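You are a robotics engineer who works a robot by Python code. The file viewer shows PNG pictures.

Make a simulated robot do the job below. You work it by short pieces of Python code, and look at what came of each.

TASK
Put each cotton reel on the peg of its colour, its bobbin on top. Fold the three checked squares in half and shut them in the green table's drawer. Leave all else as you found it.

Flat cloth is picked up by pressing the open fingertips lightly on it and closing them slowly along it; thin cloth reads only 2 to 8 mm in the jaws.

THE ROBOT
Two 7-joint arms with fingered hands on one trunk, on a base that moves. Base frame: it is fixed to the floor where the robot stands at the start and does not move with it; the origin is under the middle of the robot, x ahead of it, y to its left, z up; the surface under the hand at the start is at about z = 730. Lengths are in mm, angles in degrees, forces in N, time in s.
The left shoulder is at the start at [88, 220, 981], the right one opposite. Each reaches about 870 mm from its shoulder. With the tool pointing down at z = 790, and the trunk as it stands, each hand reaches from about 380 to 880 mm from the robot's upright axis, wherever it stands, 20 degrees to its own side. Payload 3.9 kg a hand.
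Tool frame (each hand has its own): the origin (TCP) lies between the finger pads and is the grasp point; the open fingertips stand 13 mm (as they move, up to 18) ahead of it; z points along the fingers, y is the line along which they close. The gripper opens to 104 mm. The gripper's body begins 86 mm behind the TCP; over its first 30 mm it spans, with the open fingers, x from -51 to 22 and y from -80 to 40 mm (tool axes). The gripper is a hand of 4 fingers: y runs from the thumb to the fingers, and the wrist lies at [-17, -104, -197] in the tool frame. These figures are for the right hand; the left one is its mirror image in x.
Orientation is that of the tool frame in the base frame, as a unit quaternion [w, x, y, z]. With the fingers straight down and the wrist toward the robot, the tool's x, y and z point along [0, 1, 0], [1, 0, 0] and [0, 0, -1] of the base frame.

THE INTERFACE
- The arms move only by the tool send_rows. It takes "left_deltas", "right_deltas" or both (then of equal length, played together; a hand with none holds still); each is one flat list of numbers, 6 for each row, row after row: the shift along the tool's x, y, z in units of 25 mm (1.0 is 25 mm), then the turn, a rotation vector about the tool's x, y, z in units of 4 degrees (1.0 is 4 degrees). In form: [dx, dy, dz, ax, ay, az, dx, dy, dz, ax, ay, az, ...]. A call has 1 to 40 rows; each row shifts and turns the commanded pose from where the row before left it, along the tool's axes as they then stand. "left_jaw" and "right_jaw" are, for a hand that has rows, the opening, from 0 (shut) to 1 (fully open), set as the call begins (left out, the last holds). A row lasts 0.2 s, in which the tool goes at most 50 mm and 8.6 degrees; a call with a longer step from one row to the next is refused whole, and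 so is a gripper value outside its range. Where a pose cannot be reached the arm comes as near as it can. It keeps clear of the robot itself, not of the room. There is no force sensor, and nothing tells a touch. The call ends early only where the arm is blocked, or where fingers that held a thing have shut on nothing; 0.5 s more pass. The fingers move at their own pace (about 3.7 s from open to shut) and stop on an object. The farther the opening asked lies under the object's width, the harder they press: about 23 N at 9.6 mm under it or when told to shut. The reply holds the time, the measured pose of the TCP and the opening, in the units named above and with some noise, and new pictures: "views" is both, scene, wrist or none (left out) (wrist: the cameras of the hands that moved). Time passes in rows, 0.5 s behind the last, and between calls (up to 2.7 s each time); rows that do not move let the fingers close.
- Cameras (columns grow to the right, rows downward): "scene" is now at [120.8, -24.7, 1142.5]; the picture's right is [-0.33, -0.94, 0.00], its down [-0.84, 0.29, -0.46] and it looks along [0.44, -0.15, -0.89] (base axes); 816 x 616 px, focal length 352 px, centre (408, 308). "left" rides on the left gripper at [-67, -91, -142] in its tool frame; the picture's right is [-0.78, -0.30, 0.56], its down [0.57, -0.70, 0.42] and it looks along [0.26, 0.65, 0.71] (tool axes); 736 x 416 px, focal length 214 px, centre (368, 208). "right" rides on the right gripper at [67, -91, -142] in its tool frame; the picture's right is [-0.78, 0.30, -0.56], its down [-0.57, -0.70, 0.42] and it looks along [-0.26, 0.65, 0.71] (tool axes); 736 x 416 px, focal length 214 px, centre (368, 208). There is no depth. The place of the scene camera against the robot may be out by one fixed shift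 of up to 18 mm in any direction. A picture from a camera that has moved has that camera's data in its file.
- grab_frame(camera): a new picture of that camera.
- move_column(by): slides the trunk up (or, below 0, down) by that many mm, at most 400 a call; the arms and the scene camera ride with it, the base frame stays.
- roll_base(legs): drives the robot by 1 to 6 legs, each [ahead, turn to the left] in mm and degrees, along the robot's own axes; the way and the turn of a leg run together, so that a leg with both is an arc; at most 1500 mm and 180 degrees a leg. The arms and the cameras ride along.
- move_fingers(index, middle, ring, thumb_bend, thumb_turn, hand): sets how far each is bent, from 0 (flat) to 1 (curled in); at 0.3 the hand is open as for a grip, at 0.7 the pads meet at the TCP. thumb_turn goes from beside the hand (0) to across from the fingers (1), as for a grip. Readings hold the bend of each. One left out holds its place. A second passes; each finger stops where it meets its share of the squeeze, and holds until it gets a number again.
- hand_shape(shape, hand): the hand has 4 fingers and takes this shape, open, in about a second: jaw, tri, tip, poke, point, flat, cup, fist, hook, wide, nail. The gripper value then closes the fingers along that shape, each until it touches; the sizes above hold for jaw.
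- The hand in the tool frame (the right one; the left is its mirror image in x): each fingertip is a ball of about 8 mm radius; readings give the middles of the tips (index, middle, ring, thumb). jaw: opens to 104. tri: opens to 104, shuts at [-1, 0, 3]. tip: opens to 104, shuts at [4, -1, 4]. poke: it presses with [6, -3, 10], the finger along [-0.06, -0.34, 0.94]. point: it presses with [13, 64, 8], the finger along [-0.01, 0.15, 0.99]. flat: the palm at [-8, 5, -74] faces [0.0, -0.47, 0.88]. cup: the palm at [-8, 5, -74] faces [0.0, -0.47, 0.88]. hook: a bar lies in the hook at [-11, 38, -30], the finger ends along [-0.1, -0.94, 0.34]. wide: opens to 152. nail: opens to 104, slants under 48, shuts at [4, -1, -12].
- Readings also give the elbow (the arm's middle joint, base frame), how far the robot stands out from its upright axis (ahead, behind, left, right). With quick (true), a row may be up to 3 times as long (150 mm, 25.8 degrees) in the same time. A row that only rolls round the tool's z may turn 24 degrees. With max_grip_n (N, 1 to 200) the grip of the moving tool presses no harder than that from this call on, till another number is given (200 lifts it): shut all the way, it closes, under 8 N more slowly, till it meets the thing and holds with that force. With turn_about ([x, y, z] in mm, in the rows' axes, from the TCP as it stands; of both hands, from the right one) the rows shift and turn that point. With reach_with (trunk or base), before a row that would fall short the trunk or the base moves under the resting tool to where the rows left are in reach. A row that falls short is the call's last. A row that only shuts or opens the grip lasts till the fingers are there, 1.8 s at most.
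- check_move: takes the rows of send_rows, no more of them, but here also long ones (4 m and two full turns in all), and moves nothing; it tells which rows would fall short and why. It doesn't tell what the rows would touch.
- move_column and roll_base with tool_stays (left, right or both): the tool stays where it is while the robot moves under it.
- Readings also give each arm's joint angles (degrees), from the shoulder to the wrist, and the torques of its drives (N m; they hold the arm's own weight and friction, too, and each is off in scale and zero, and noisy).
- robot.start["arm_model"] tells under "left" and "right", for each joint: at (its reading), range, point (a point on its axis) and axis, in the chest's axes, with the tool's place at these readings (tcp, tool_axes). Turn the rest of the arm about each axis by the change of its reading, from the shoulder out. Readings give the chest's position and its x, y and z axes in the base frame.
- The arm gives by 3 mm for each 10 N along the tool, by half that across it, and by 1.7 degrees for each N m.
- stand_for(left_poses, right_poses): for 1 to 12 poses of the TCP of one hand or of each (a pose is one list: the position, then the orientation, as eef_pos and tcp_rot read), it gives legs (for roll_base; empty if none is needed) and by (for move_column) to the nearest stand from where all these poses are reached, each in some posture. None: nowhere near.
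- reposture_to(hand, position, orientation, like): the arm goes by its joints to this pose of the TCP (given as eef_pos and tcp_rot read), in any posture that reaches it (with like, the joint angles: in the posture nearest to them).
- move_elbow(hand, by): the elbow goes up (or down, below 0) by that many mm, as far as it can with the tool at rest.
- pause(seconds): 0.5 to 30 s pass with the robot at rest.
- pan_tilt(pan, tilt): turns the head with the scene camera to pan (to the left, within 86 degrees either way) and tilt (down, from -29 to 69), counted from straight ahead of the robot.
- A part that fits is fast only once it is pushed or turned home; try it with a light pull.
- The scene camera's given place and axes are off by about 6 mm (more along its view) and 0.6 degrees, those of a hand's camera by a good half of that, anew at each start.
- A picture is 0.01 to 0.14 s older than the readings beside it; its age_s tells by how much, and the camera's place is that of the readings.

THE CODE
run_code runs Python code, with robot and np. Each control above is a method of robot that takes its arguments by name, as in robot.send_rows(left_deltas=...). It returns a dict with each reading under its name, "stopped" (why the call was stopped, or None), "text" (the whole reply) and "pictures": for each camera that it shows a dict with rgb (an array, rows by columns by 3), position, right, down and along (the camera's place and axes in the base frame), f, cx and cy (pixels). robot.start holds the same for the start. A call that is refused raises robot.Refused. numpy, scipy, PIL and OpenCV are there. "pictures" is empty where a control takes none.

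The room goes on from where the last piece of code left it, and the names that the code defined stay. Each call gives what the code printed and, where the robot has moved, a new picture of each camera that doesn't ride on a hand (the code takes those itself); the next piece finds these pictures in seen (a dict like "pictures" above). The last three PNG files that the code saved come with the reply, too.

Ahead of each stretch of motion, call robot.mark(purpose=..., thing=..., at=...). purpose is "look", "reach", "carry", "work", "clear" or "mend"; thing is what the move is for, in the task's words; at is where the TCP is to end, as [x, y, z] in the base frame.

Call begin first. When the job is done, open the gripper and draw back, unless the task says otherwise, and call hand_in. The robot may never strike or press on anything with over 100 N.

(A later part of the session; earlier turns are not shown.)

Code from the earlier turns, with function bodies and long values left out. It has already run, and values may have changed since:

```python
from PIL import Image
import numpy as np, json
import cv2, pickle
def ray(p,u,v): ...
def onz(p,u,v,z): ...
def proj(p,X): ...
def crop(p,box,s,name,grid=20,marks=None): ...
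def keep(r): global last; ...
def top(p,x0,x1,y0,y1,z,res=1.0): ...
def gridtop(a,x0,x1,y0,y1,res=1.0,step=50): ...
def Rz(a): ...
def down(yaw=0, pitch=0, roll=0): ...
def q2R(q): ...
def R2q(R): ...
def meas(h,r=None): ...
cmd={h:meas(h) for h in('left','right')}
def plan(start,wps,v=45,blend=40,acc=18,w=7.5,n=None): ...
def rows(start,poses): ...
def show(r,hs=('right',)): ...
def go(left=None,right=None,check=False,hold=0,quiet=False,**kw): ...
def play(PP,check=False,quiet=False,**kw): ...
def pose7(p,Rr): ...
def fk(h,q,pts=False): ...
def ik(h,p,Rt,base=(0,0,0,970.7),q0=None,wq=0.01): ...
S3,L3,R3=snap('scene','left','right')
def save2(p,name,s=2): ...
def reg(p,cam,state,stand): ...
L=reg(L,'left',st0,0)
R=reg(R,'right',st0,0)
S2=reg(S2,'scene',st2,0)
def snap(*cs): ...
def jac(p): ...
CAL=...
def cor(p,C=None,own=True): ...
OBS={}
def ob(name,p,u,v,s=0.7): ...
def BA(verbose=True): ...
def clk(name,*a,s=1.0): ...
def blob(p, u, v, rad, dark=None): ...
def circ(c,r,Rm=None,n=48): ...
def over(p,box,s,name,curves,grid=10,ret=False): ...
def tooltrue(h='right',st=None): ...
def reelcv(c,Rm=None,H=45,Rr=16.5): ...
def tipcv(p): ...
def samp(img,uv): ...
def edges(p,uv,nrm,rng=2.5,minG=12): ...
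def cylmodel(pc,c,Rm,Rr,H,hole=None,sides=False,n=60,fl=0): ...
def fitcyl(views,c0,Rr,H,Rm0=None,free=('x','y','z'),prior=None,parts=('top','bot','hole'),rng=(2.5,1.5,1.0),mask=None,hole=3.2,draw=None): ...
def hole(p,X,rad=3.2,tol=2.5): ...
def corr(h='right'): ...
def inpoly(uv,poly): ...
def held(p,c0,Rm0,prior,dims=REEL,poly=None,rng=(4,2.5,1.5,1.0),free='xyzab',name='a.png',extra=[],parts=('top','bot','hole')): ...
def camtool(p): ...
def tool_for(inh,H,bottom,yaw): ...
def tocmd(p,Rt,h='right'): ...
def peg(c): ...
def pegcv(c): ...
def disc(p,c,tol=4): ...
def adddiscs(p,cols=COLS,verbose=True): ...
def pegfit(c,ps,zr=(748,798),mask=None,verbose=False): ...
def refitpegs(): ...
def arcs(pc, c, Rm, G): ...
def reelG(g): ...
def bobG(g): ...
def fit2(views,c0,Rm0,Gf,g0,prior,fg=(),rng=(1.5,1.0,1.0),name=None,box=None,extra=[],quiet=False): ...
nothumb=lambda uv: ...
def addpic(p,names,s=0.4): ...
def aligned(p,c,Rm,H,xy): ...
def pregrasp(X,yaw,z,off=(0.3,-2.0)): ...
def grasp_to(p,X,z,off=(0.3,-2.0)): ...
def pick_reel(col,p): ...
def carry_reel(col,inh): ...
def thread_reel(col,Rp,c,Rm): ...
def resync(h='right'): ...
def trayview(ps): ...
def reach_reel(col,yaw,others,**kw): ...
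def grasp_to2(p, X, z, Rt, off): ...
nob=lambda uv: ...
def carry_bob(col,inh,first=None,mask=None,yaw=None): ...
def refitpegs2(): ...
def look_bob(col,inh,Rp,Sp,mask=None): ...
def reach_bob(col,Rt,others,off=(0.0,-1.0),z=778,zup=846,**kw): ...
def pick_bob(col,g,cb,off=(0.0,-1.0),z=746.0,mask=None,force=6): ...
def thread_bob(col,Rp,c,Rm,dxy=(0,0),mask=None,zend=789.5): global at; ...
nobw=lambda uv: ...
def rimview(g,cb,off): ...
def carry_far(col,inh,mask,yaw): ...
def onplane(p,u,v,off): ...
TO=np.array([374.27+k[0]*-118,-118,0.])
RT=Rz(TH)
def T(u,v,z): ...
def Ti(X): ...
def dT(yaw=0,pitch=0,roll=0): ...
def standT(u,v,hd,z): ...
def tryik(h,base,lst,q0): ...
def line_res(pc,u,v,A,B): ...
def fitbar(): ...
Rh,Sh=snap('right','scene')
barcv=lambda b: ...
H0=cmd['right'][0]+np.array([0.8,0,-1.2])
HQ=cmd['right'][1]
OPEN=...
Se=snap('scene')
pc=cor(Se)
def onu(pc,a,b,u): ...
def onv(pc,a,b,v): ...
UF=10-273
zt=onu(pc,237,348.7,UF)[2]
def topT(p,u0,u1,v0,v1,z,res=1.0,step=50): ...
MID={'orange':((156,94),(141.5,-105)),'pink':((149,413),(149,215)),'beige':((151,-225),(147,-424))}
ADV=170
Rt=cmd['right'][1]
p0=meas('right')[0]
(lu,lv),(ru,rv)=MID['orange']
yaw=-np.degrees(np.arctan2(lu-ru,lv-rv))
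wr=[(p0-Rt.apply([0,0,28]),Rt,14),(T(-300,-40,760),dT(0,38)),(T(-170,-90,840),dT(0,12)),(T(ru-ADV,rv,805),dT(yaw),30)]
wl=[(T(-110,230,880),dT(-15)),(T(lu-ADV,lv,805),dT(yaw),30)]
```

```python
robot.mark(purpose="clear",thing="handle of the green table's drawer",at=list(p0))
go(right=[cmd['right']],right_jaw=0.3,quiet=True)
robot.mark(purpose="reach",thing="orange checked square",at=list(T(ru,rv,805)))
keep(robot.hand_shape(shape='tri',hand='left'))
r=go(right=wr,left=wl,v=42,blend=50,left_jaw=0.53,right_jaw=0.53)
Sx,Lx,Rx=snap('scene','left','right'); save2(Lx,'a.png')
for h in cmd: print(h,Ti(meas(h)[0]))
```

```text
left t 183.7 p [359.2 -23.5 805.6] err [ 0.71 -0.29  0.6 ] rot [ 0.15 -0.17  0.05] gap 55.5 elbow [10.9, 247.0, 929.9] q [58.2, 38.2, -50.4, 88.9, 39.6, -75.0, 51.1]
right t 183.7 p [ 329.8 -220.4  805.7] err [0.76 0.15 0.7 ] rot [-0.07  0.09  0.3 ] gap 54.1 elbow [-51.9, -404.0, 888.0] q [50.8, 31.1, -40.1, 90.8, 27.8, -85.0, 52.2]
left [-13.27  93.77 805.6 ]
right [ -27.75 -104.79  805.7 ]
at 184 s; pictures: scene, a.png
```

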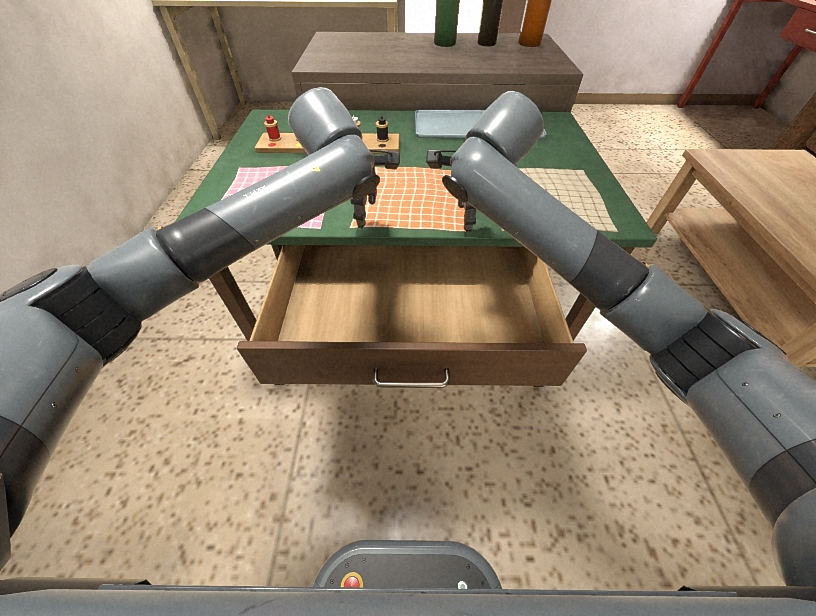

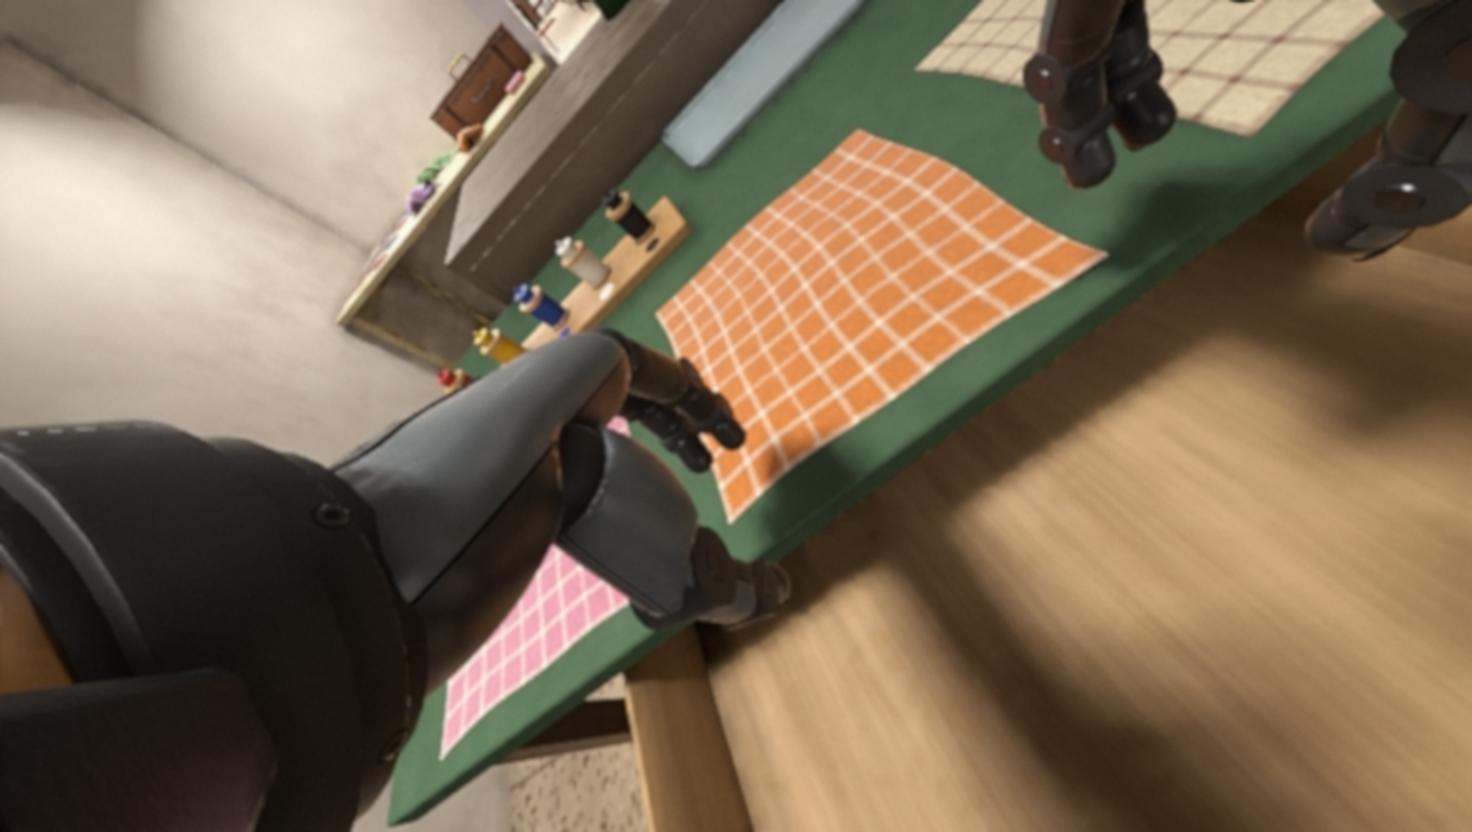

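```python
def testlay(adv,vc,pitch=-28,u0=-205):
    W={}
    for h,s in(('left',1),('right',-1)):
        v=vc+s*99.5
        W[h]=[(T(-40-adv,(v+s*99.5)/2,880),dT(0,-5)),(T(u0-adv,v,800),dT(0,pitch)),(T(u0-adv,v,700),dT(0,pitch)),(T(-110-adv,v,615),dT(0,pitch))]
    print(adv,vc,pitch); return go(**W,v=45,blend=20,check=True)
for a in[(170,0),(170,-125),(170,125),(170,-125,-18),(130,-125),(130,-125,-20)]: testlay(*a)
```

```text
170 0 -28
16 rows: left hand would fall short: row 9, 10 (row 9: joint 4, 6 at its end (1 is at the shoulder); short by 23.0 mm and 3.0 degrees; another posture of the arm reaches the last pose; with reach_with the robot looks for a place from which the rows are in reach)
right hand would fall short: row 9, 10 (row 9: joint 4, 6 at its end (1 is at the shoulder); short by 30.0 mm and 3.0 degrees; another posture of the arm reaches the last pose; with reach_with the robot looks for a place from which the rows are in reach)
left fingertips at the last pose, as now bent (base frame): [[122.0, -11.0, 595.0], [124.0, 10.0, 595.0], [114.0, 30.0, 667.0], [60.0, 4.0, 630.0]]
right fingertips at the last pose, as now bent (base frame): [[109.0, -189.0, 595.0], [107.0, -210.0, 595.0], [96.0, -228.0, 666.0], [46.0, -194.0, 629.0]]
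170 -125 -28
17 rows: right hand would fall short: row 9, 10 (row 9: joint 4, 6 at its end (1 is at the shoulder); short by 29.0 mm and 3.0 degrees; another posture of the arm reaches the last pose; with reach_with the robot looks for a place from which the rows are in reach)
left fingertips at the last pose, as now bent (base frame): [[113.0, -135.0, 595.0], [114.0, -114.0, 595.0], [105.0, -94.0, 667.0], [51.0, -120.0, 630.0]]
right fingertips at the last pose, as now bent (base frame): [[99.0, -313.0, 595.0], [98.0, -334.0, 595.0], [86.0, -353.0, 666.0], [36.0, -319.0, 629.0]]
170 125 -28
17 rows: left hand would fall short: row 9, 10, 11 (row 9: joint 4, 6 at its end (1 is at the shoulder); short by 22.0 mm and 2.0 degrees; another posture of the arm reaches the last pose; with reach_with the robot looks for a place from which the rows are in reach)
left fingertips at the last pose, as now bent (base frame): [[131.0, 114.0, 595.0], [133.0, 135.0, 595.0], [124.0, 155.0, 667.0], [69.0, 129.0, 630.0]]
right fingertips at the last pose, as now bent (base frame): [[118.0, -65.0, 594.0], [116.0, -86.0, 595.0], [105.0, -104.0, 665.0], [55.0, -70.0, 629.0]]
170 -125 -18
17 rows: right hand would fall short: row 8, 9, 10, 11 (row 8: joint 4, 6 at its end (1 is at the shoulder); short by 9.0 mm and 0.0 degrees; another posture of the arm reaches the last pose; with reach_with the robot looks for a place from which the rows are in reach)
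left fingertips at the last pose, as now bent (base frame): [[116.0, -135.0, 601.0], [117.0, -114.0, 601.0], [96.0, -94.0, 669.0], [48.0, -120.0, 624.0]]
right fingertips at the last pose, as now bent (base frame): [[102.0, -314.0, 600.0], [101.0, -335.0, 600.0], [77.0, -352.0, 668.0], [35.0, -319.0, 623.0]]
130 -125 -28
16 rows: every row is in reach
left fingertips at the last pose, as now bent (base frame): [[153.0, -138.0, 595.0], [154.0, -117.0, 595.0], [145.0, -97.0, 667.0], [91.0, -123.0, 630.0]]
right fingertips at the last pose, as now bent (base frame): [[140.0, -317.0, 595.0], [138.0, -338.0, 595.0], [127.0, -356.0, 666.0], [77.0, -322.0, 629.0]]
130 -125 -20
16 rows: right hand would fall short: row 9, 10 (row 9: joint 4, 6 at its end (1 is at the shoulder); short by 17.0 mm and 1.0 degrees; another posture of the arm reaches the last pose; with reach_with the robot looks for a place from which the rows are in reach)
left fingertips at the last pose, as now bent (base frame): [[155.0, -138.0, 600.0], [157.0, -117.0, 600.0], [138.0, -97.0, 669.0], [89.0, -123.0, 625.0]]
right fingertips at the last pose, as now bent (base frame): [[142.0, -317.0, 599.0], [140.0, -338.0, 599.0], [119.0, -355.0, 668.0], [75.0, -322.0, 624.0]]
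at 184 s; pictures: scene
```

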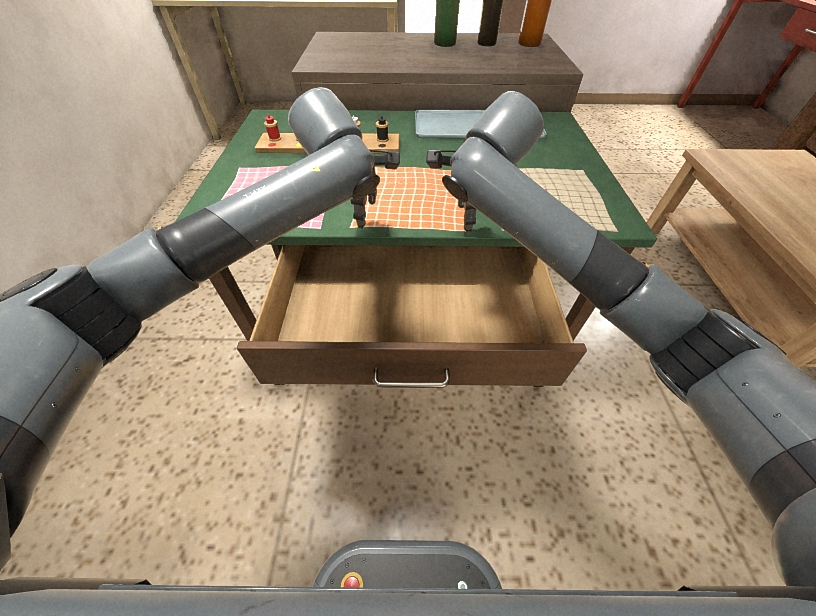

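```python
def testlay(adv,vc,pitch=-28,u0=-205,dz=0):
    W={}
    for h,s in(('left',1),('right',-1)):
        v=vc+s*99.5
        W[h]=[(T(-40-adv,(v+s*99.5)/2,870-dz),dT(0,-8)),(T(-130-adv,v,780-dz),dT(0,pitch*.8)),(T(u0-adv,v,712-dz),dT(0,pitch)),(T(u0-adv,v,680-dz),dT(0,pitch)),(T(-110-adv,v,615-dz),dT(0,pitch))]
    r=robot.check_move(**{h+'_deltas':rows(cmd[h],plan(cmd[h],W[h],v=45,blend=20,n=22)) for h in W}); print(adv,vc,pitch,dz,[l[:150] for l in r['text'].split('\n') if 'fingertips' not in l])
for a in[(155,0),(155,-125),(155,125),(170,-125),(170,125),(170,0),(155,-125,-35),(155,125,-35)]: testlay(*a)
```

```text
155 0 -28 0 ['every row is in reach']
155 -125 -28 0 ['every row is in reach']
155 125 -28 0 ['every row is in reach']
170 -125 -28 0 ['every row is in reach']
170 125 -28 0 ['every row is in reach']
170 0 -28 0 ['every row is in reach']
155 -125 -35 0 ['every row is in reach']
155 125 -35 0 ['every row is in reach']
at 184 s; pictures: scene
```

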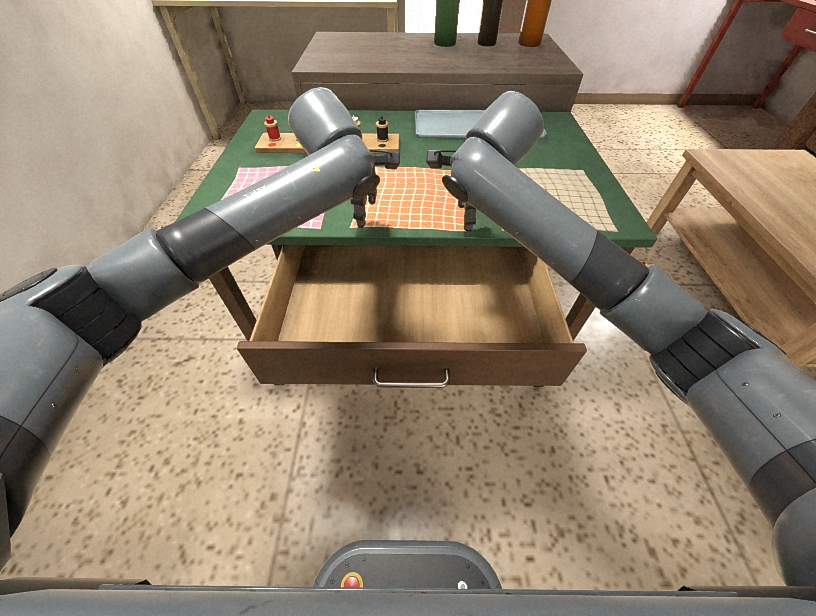

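```python
r=keep(robot.roll_base(legs=[[168,0]]))
print(r['stopped'],r['clock'],Ti(r['chest position']),r['chest axes'][0])
for h in cmd: cmd[h]=meas(h); print(h,Ti(cmd[h][0]))
STAND=4; CAL['stand4']=np.zeros(4)
Sy,Ly,Ry=snap('scene','left','right')
Bx=(0,300,-170,160)
ims=[topT(p,*Bx,729.3,0.6) for p in(S2,Ly,Ry)]
Image.fromarray(np.hstack(ims)).save('a.png')
```

```text
None 185.7 [-549.4     1.02 1020.9 ] [0.9972, -0.0743, 0.0003]
left [151.82  94.81 805.6 ]
right [ 137.74 -103.72  804.8 ]
at 186 s; pictures: scene, a.png
```

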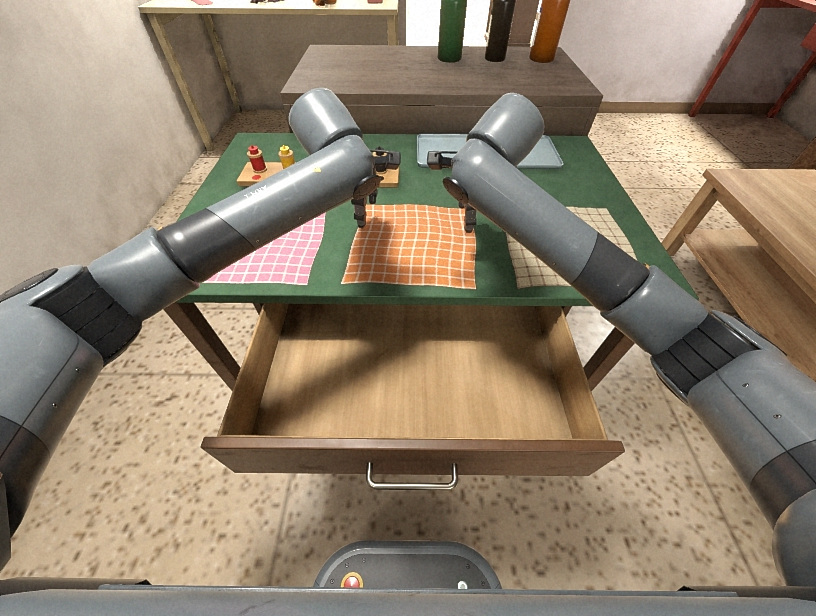

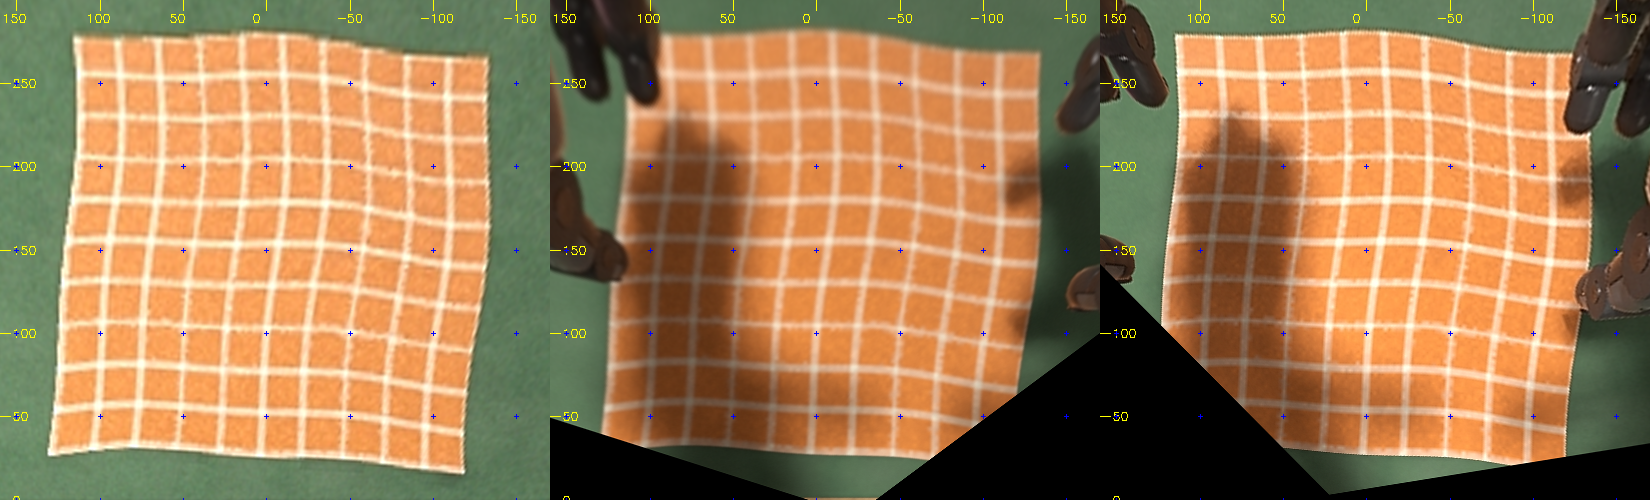

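```python
def patch(p,u,v,half,res=0.6):
    a=topT(p,u-half,u+half,v-half,v+half,729.4,res,step=0).astype(np.float32); return a
def gridpts(name,ref,ps,us,vs,sg=0.45):
    cnt={}
    for i,u in enumerate(us):
        for j,v in enumerate(vs):
            n='cl_%s_%d_%d'%(name,i,j); A=patch(ref,u,v,18)
            f=lambda a:(lambda g:g-cv2.GaussianBlur(g,(0,0),9))(np.log(a[...,2]+a[...,1]+20))
            A=f(A); got=[]
            for p in ps:
                Bp=patch(p,u,v,25.2)
                if (Bp.sum(2)==0).any(): continue
                m=cv2.matchTemplate(f(Bp),A,cv2.TM_CCOEFF_NORMED); _,mx,_,(x,y)=cv2.minMaxLoc(m)
                if mx<0.72 or x in(0,m.shape[1]-1) or y in(0,m.shape[0]-1): continue
                dx=0.5*(m[y,x-1]-m[y,x+1])/(m[y,x-1]-2*m[y,x]+m[y,x+1]); dy=0.5*(m[y-1,x]-m[y+1,x])/(m[y-1,x]-2*m[y,x]+m[y+1,x])
                got.append((p,proj(cor(p),T(u-(y+dy-12)*.6,v-(x+dx-12)*.6,729.4))))
            if got:
                if n not in OBS: ob(n,ref,*proj(cor(ref),T(u,v,729.4)),sg)
                for p,uv in got: ob(n,p,*uv,sg); cnt[p['id']]=cnt.get(p['id'],0)+1
    print(cnt)
gridpts('go',S2,[Ly,Ry,Sy,Lx,Rx,R3,L,R,S3],[60,120,180,235],[85,25,-35,-95])
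BA()
for h,p in(('left',Ly),('right',Ry)): print(h,'told',Ti(meas(h)[0]),'true',Ti(camtool(p)[0]),np.degrees((camtool(p)[1]*dT(yaw).inv()).as_rotvec()))
Image.fromarray(np.hstack([topT(p,60,230,-150,140,729.4,0.35,step=10) for p in(Ly,Ry)])).save('a.png')
```

```text
{87: 14, 86: 15, 85: 16, 0: 16, 88: 15, 84: 13, 4: 9, 5: 9, 2: 3}
{'scene': array([-1.44,  5.69, -1.74, -0.55, -0.01, -0.5 ,  0.05,  0.  ]), 'left': array([ 2.76, -3.43, -4.87, -0.4 ,  0.06,  0.13, -0.02,  0.  ]), 'right': array([ 1.8 , -0.5 ,  4.21, -0.08,  0.24, -0.06,  0.02,  0.  ]), 'sshift': array([-7.67,  3.45, -3.36]), 'jleft': array([ 0.12, -0.25, -0.02,  0.23, -0.04,  0.03,  0.01]), 'jright': array([-0.08,  0.05,  0.56,  0.23,  0.07, -0.18, -0.01]), 'stand0': array([-0.41, -0.62, -0.08,  0.02]), 'ztab': array([-2.64]), 'stand2': array([-0.05,  0.16,  0.09, -0.  ]), 'stand3': array([-0.2 ,  0.55, -0.19, -0.01]), 'stand4': array([-0.41,  0.08,  0.03, -0.  ])}
{0: (39, 0.1), 1: (17, 0.19), 2: (20, 0.14), 3: (25, 0.28), 4: (17, 0.1), 5: (24, 0.16), 6: (43, 0.17), 7: (21, 0.33), 9: (7, 0.05), 10: (3, 0.06), 11: (2, 0.08), 13: (6, 0.03), 14: (4, 0.05), 15: (4, 0.06), 16: (3, 0.02), 19: (7, 0.05), 22: (4, 0.04), 25: (5, 0.06), 27: (3, 0.05), 30: (5, 0.03), 32: (2, 0.06), 36: (3, 0.09), 38: (4, 0.05), 41: (2, 0.05), 45: (4, 0.03), 48: (1, 0.12), 50: (4, 0.03), 53: (1, 0.06), 56: (4, 0.02), 59: (4, 0.07), 60: (4, 0.18), 61: (1, 0.03), 63: (3, 0.05), 66: (1, 0.01), 68: (2, 0.04), 75: (9, 0.41), 76: (8, 0.51), 84: (13, 0.07), 85: (16, 0.05), 86: (15, 0.07), 87: (14, 0.07), 88: (15, 0.04)}
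left told [151.82  94.81 805.6 ] true [150.89  90.27 807.27] [-0.03 -0.33 -0.24]
right told [ 137.74 -103.72  804.8 ] true [ 138.07 -104.75  807.86] [ 0.3  -0.22  0.15]
at 186 s; pictures: a.png
```

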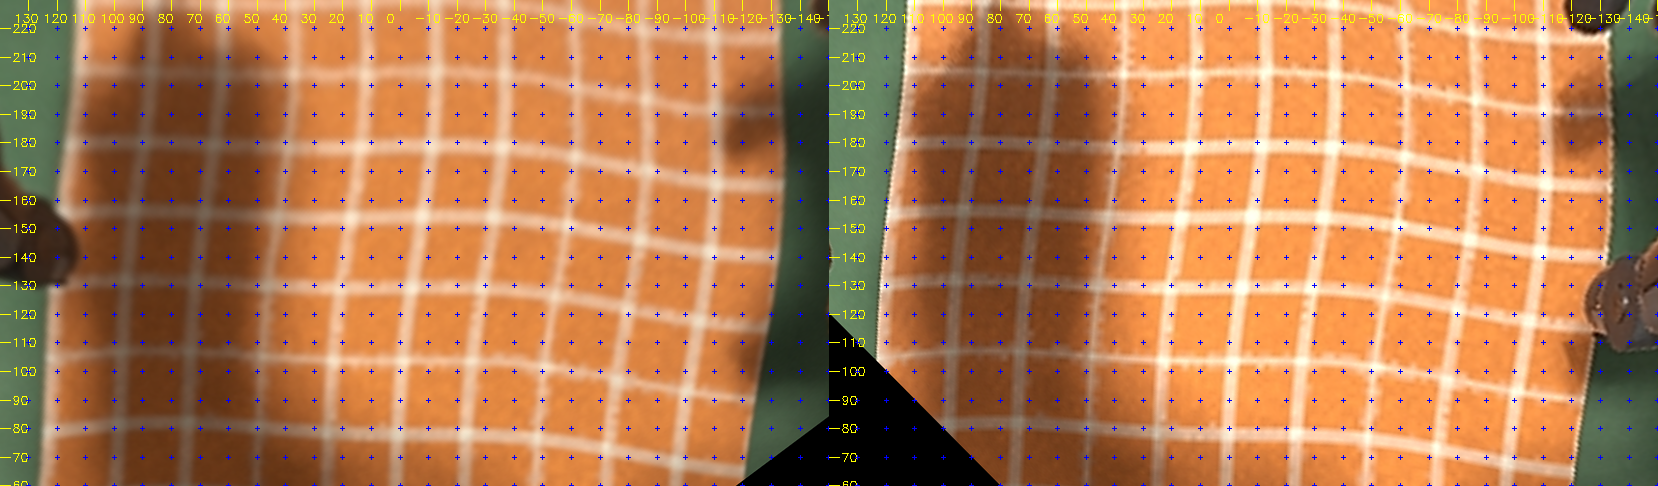

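```python
def err(h): return RT.inv().apply(meas(h)[0]-cmd[h][0])
def down_to(pics_,pts,z,yaw):
    W={}
    for h,p,(u,v) in zip(('left','right'),pics_,pts):
        tp,tR=camtool(p); P=cmd[h][0]+(T(u,v,z)-tp); Q=dT(yaw)*tR.inv()*cmd[h][1]
        W[h]=[(P+[0,0,9],Q,20),(P,Q,4)]
    return W
W=down_to((Ly,Ry),((156,92),(141.5,-104)),742,yaw)
robot.mark(purpose="reach",thing="orange checked square",at=list(W['right'][-1][0]))
r=go(**W,blend=0); print(err('left'),err('right'),r['left_fingertips'],r['right_fingertips'])
Lz,Rz_=snap('left','right')
def both(Lp,Rp,name='a.png'):
    Image.fromarray(np.vstack([np.array(Image.fromarray(p['rgb']).resize((1288,728),Image.LANCZOS)) for p in(Lp,Rp)])).save(name)
both(Lz,Rz_)
```

```text
left t 187.4 p [530.  -33.9 741.8] err [ 0.87 -0.34  1.47] rot [ 0.06 -0.09  0.17] gap 55.4 elbow [167.8, 227.0, 905.1] q [54.4, 35.1, -53.3, 83.4, 35.1, -68.5, 51.7]
right t 187.4 p [ 498.4 -231.2  739.6] err [0.02 0.11 0.66] rot [ 0.22 -0.29  0.24] gap 54.2 elbow [100.9, -412.0, 864.9] q [46.3, 29.3, -43.4, 86.5, 23.3, -77.2, 53.4]
[ 0.89 -0.27  1.47] [0.01 0.11 0.66] [[-10.0, 34.7, 4.8], [11.8, 35.8, 2.5], [30.7, -7.9, -54.1], [0.3, -38.0, 3.5]] [[10.6, 35.1, 3.9], [-10.6, 35.4, 4.2], [-29.5, -7.0, -53.9], [-0.1, -36.0, 3.6]]
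at 187 s; pictures: scene, a.png
```

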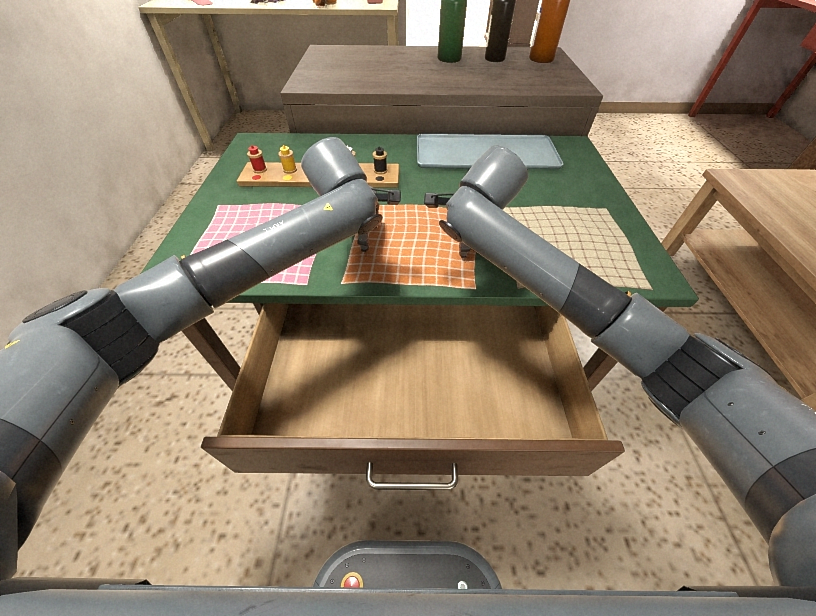

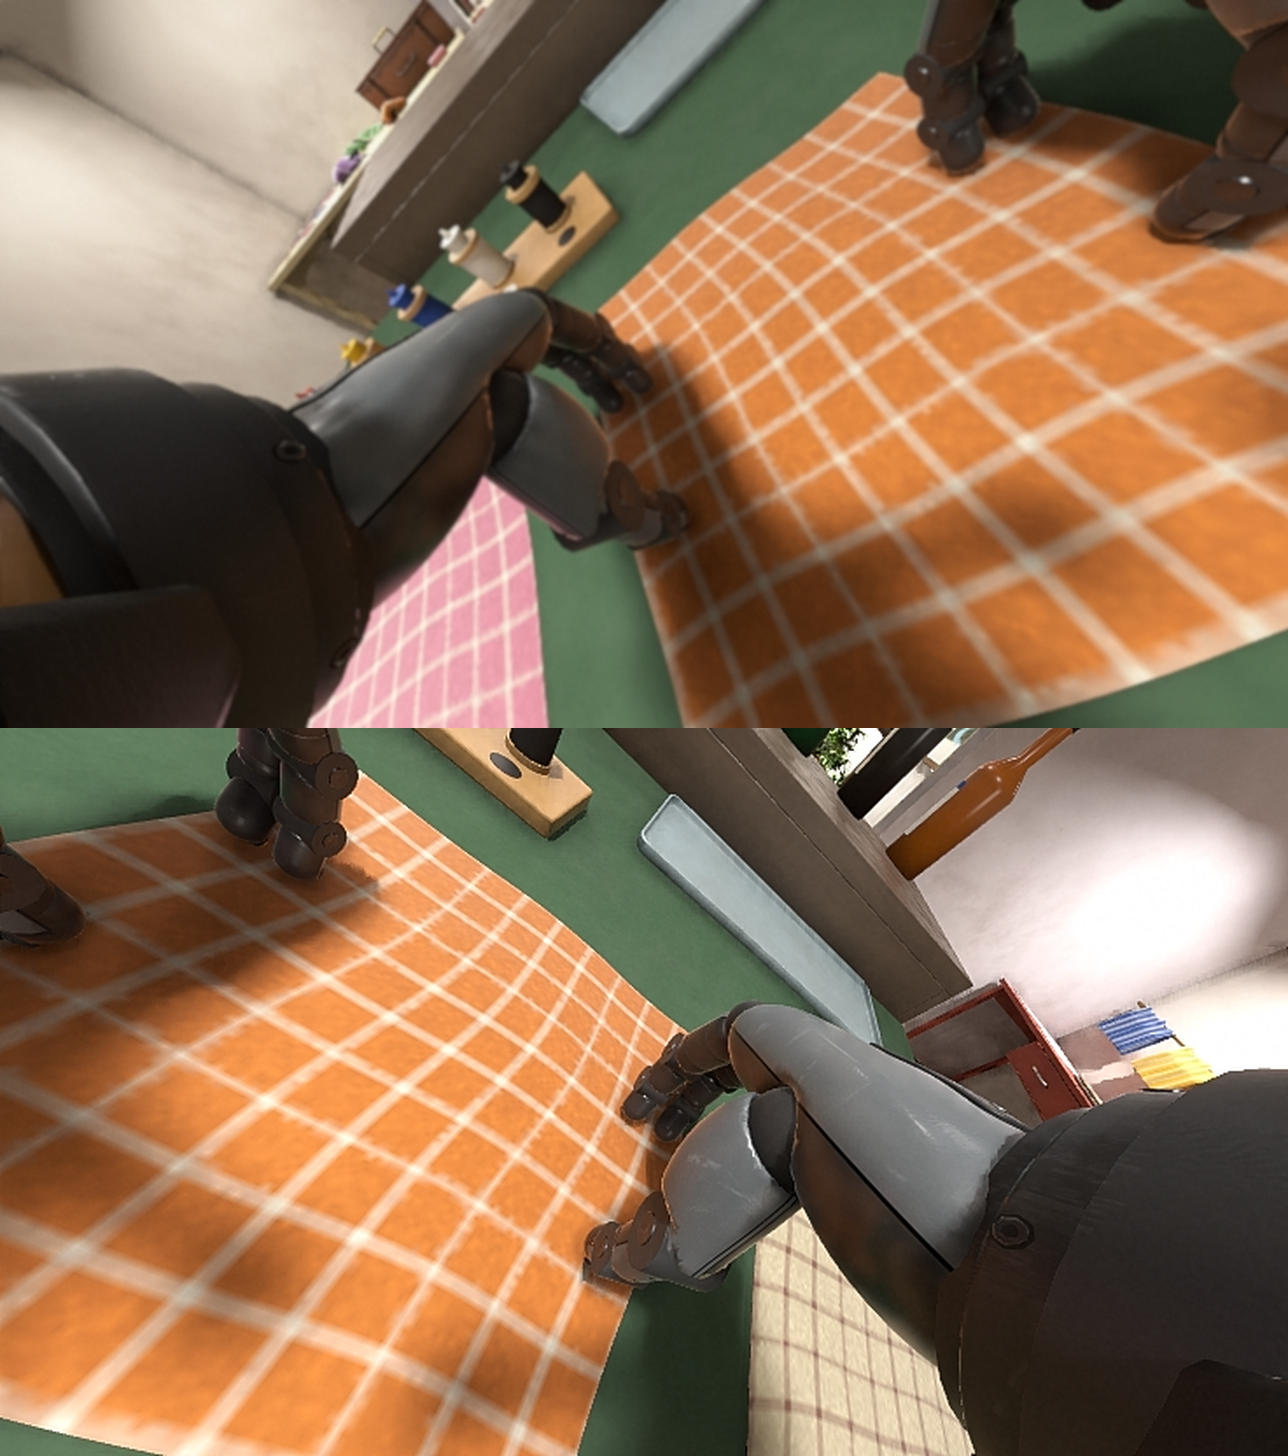

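```python
robot.mark(purpose="work",thing="orange checked square (pinch along its middle line)",at=list(cmd['right'][0]))
r=go(left=[(cmd['left'][0]-[0,0,0.8],None)],right=[(cmd['right'][0]-[0,0,1.6],None)],quiet=True); print(err('left'),err('right'))
r=go(left=[cmd['left']],right=[cmd['right']],left_jaw=0.26,right_jaw=0.26,max_grip_n=20); print(r['left_fingertips'],r['right_fingertips'])
Lz,Rz_=snap('left','right'); both(Lz,Rz_)
```

```text
[ 0.38 -0.11  2.57] [-0.4   0.18  2.36]
left t 189.5 p [529.7 -33.7 740.6] err [ 0.57 -0.14  1.07] rot [-0.1  -0.08  0.17] gap 17.6 elbow [167.0, 228.1, 904.9] q [54.2, 35.1, -53.3, 83.5, 35.0, -68.4, 51.8]
right t 189.5 p [ 498.2 -231.5  738.2] err [-0.18 -0.19  0.86] rot [-0.25  0.06  0.15] gap 17.9 elbow [101.9, -410.9, 865.0] q [46.5, 29.2, -43.6, 86.3, 23.3, -77.6, 53.2]
[[-8.5, 12.1, 2.0], [11.0, 13.7, 3.0], [29.9, -7.3, -59.7], [-0.2, -6.8, -0.6]] [[8.0, 11.4, 2.8], [-10.6, 15.5, 1.4], [-30.2, -6.5, -61.4], [1.4, -9.1, 0.2]]
at 190 s; pictures: scene, a.png
```

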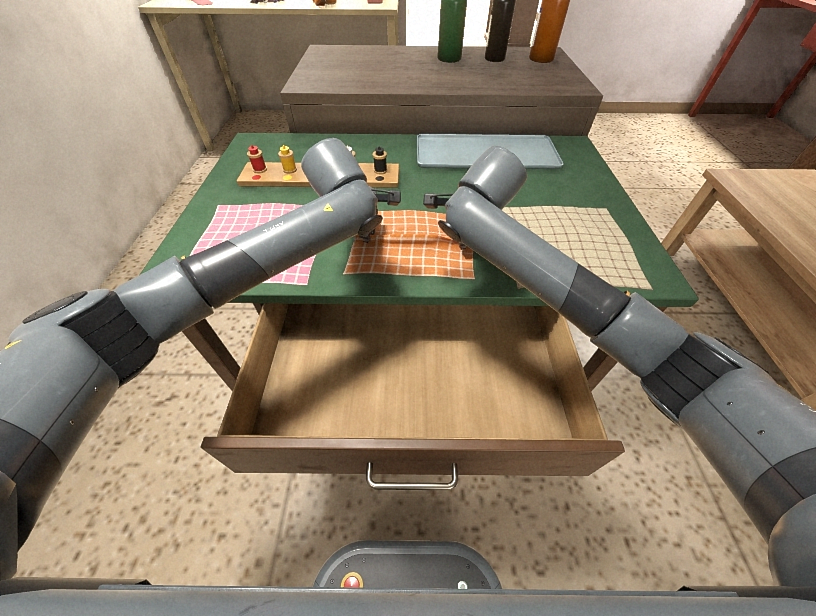

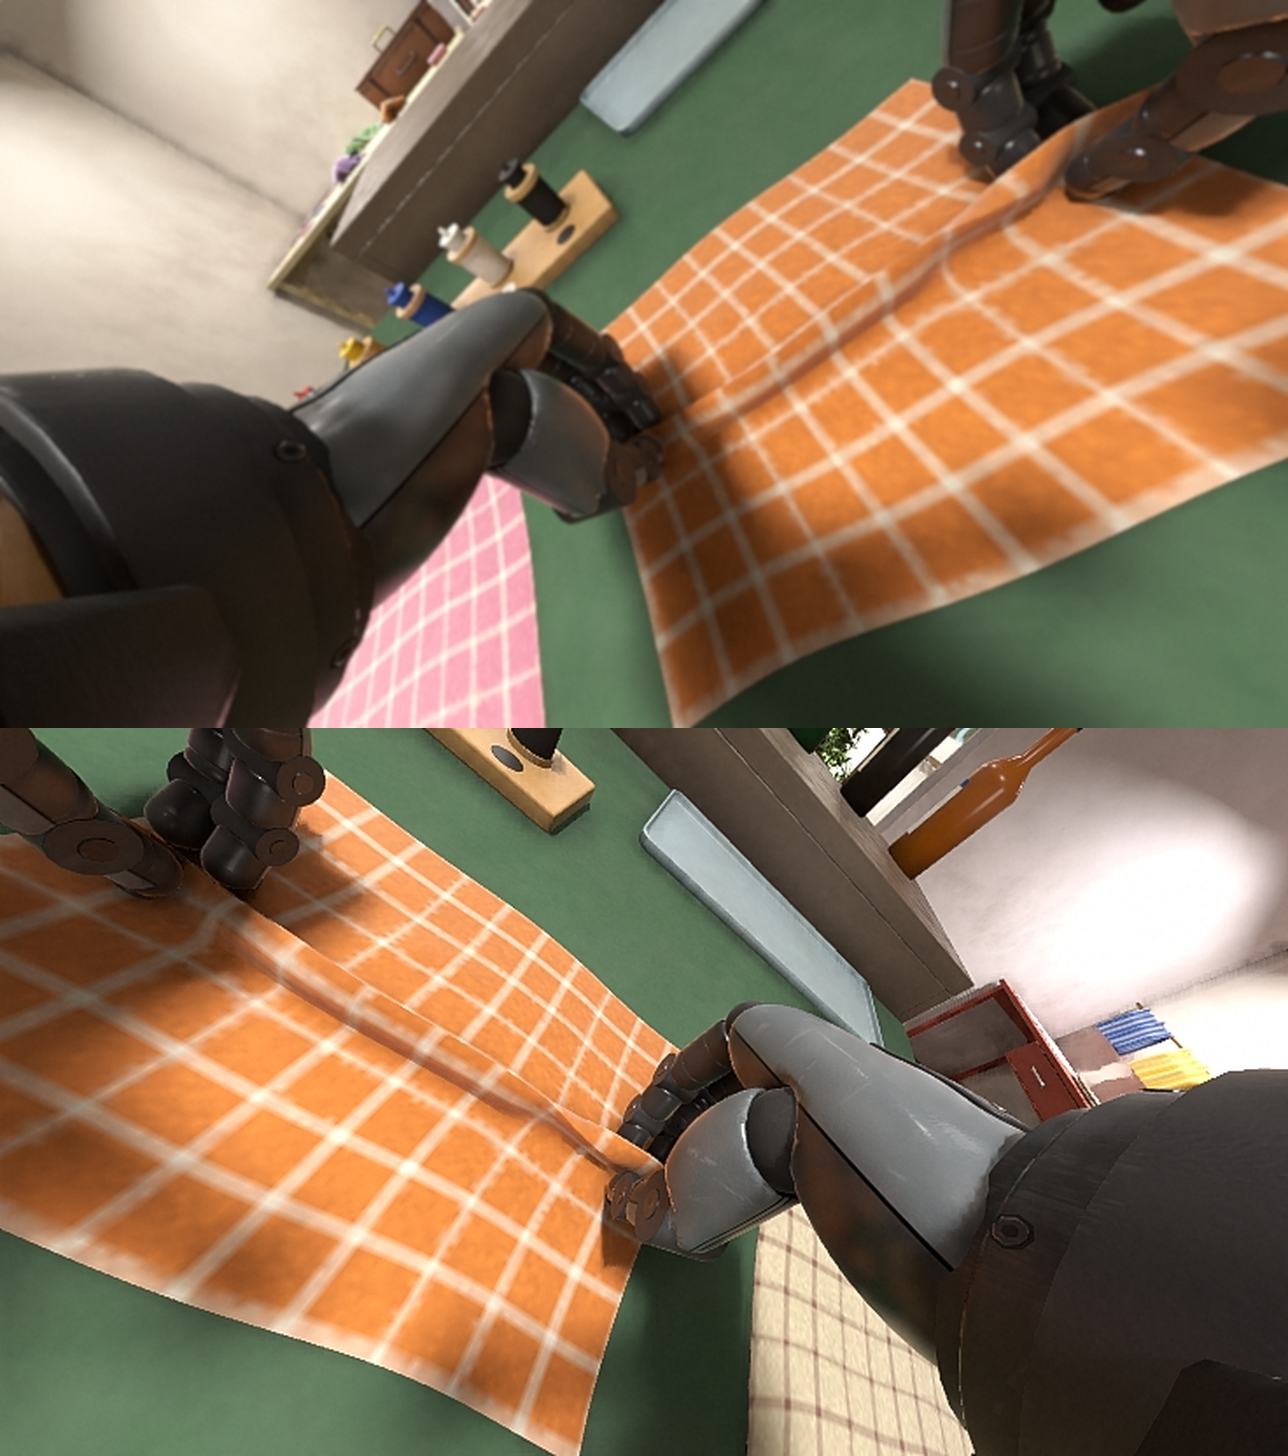

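```python
r=go(left=[cmd['left']],right=[cmd['right']],left_jaw=0.0,right_jaw=0.0,max_grip_n=20); print(r['left_fingertips'],r['right_fingertips'])
Lz,Rz_,Sz=snap('left','right','scene')
Image.fromarray(np.hstack([topT(p,20,290,-160,150,729.4,0.6,step=25) for p in(Lz,Rz_,Sz)])).save('a.png')
a=over(cor(Rz_),(20,20,200,140),4,None,[],grid=0,ret=True); b=over(cor(Lz),(530,20,710,140),4,None,[],grid=0,ret=True); Image.fromarray(np.hstack([a,b])).save('b.png')
```

```text
left t 192.3 p [528.8 -33.9 742. ] err [-0.33 -0.34  2.47] rot [-0.02 -0.17  0.17] gap 3.8 elbow [167.0, 228.1, 904.9] q [54.2, 35.2, -53.2, 83.6, 35.1, -68.5, 51.8]
right t 192.3 p [ 498.2 -230.6  740.7] err [-0.18  0.71  3.36] rot [-0.17 -0.02  0.24] gap 0.0 elbow [102.0, -410.9, 865.9] q [46.6, 29.1, -43.5, 86.3, 23.4, -77.7, 53.2]
[[-7.9, 8.9, 4.6], [11.8, 5.4, 2.2], [30.2, -3.8, -64.6], [-0.6, -6.2, 0.8]] [[7.0, 4.1, 3.8], [-11.1, 2.7, 5.1], [-29.7, -6.5, -59.5], [-0.7, -7.8, 4.5]]
at 192 s; pictures: scene, a.png, b.png
```

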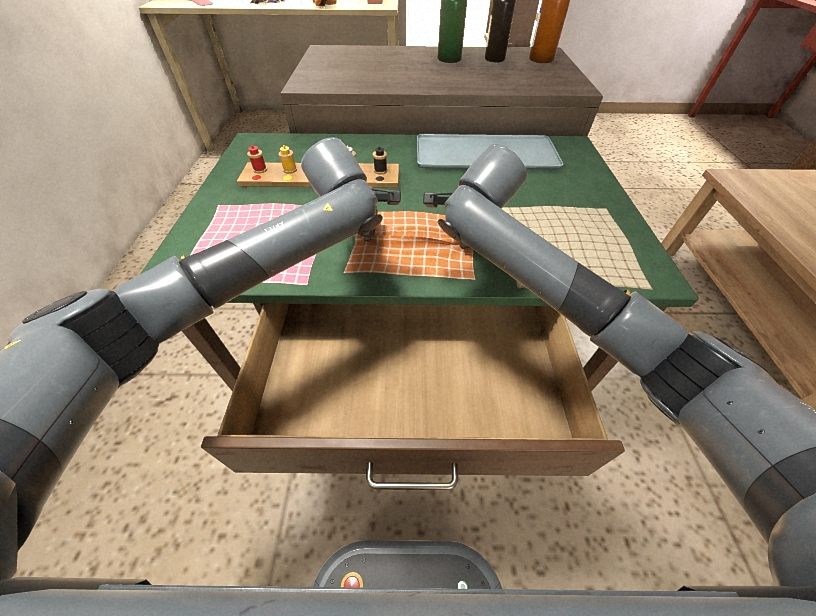

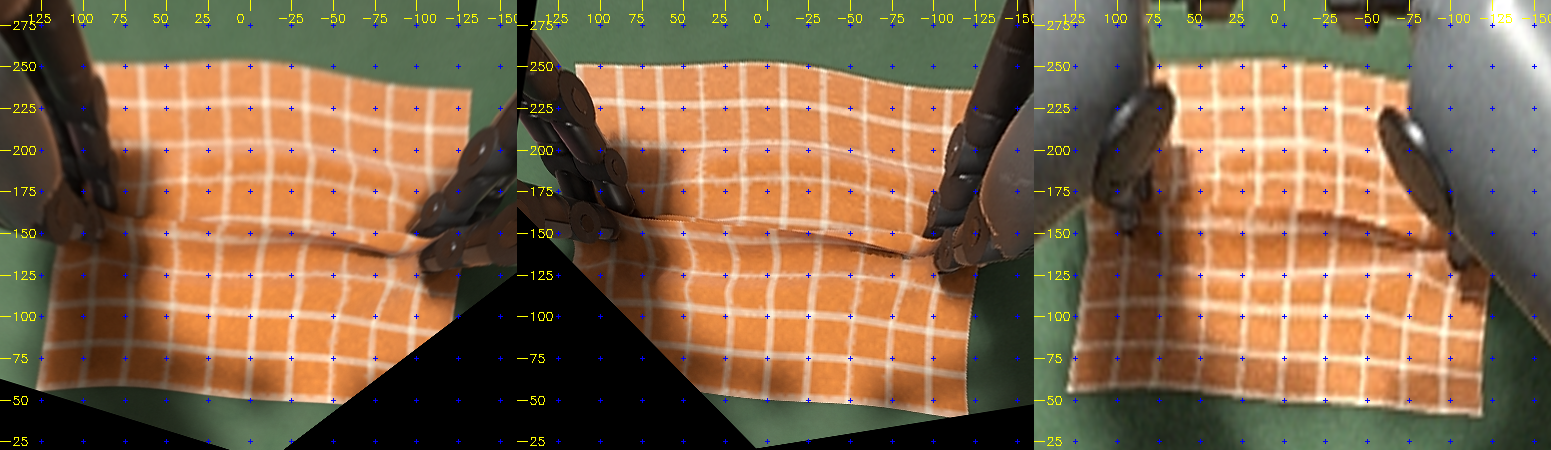

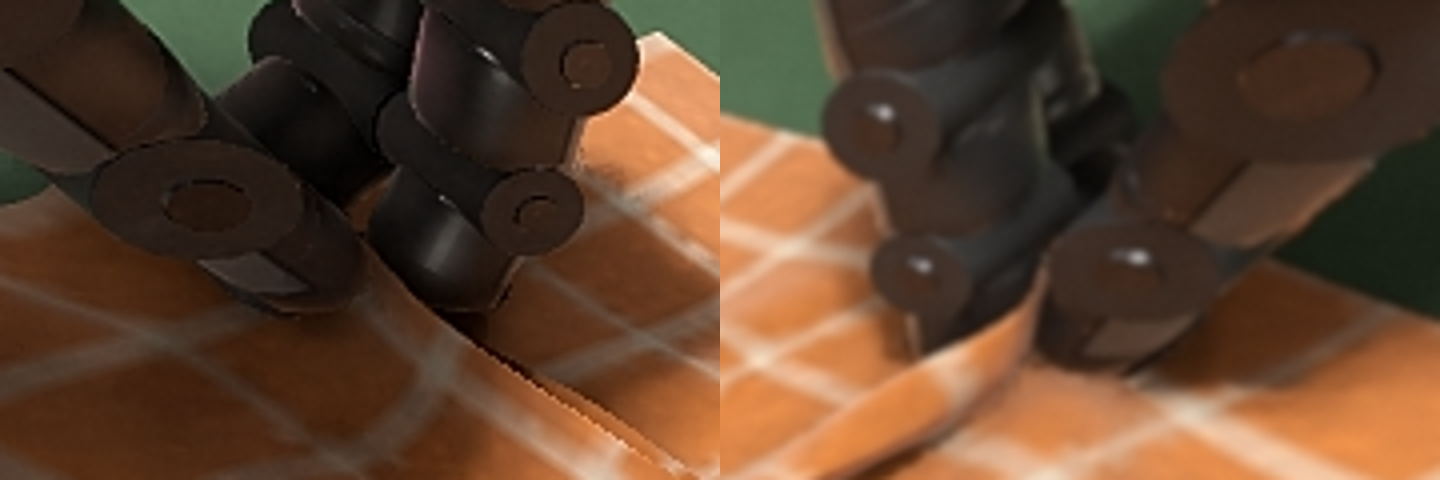

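```python
robot.mark(purpose="work",thing="orange checked square (lift by its middle line so it folds in half)",at=list(cmd['right'][0]+[0,0,130]))
r=go(left=[(cmd['left'][0]+[0,0,50],None)],right=[(cmd['right'][0]+[0,0,50],None)],v=10,acc=6); print(r['left_fingertips'],r['right_fingertips'])
Lz,Rz_=snap('left','right'); both(Lz,Rz_)
```

```text
left t 194.1 p [529.7 -34.2 789. ] err [ 0.57 -0.64 -0.53] rot [-0.01 -0.01  0.17] gap 3.6 elbow [175.9, 231.0, 924.8] q [57.9, 37.1, -51.3, 86.3, 38.9, -73.4, 51.0]
right t 194.1 p [ 498.9 -231.6  787.2] err [ 0.52 -0.29 -0.14] rot [-0.16  0.14  0.15] gap 0.0 elbow [113.0, -411.2, 880.0] q [49.8, 29.9, -40.6, 88.8, 26.1, -83.3, 51.6]
[[-7.9, 8.9, 4.6], [11.8, 5.4, 2.2], [30.2, -3.8, -64.6], [-0.6, -6.2, 0.8]] [[6.7, 2.5, 4.1], [-11.1, 2.7, 5.1], [-30.1, -4.2, -65.0], [-2.5, -8.1, 3.7]]
at 194 s; pictures: scene, a.png
```

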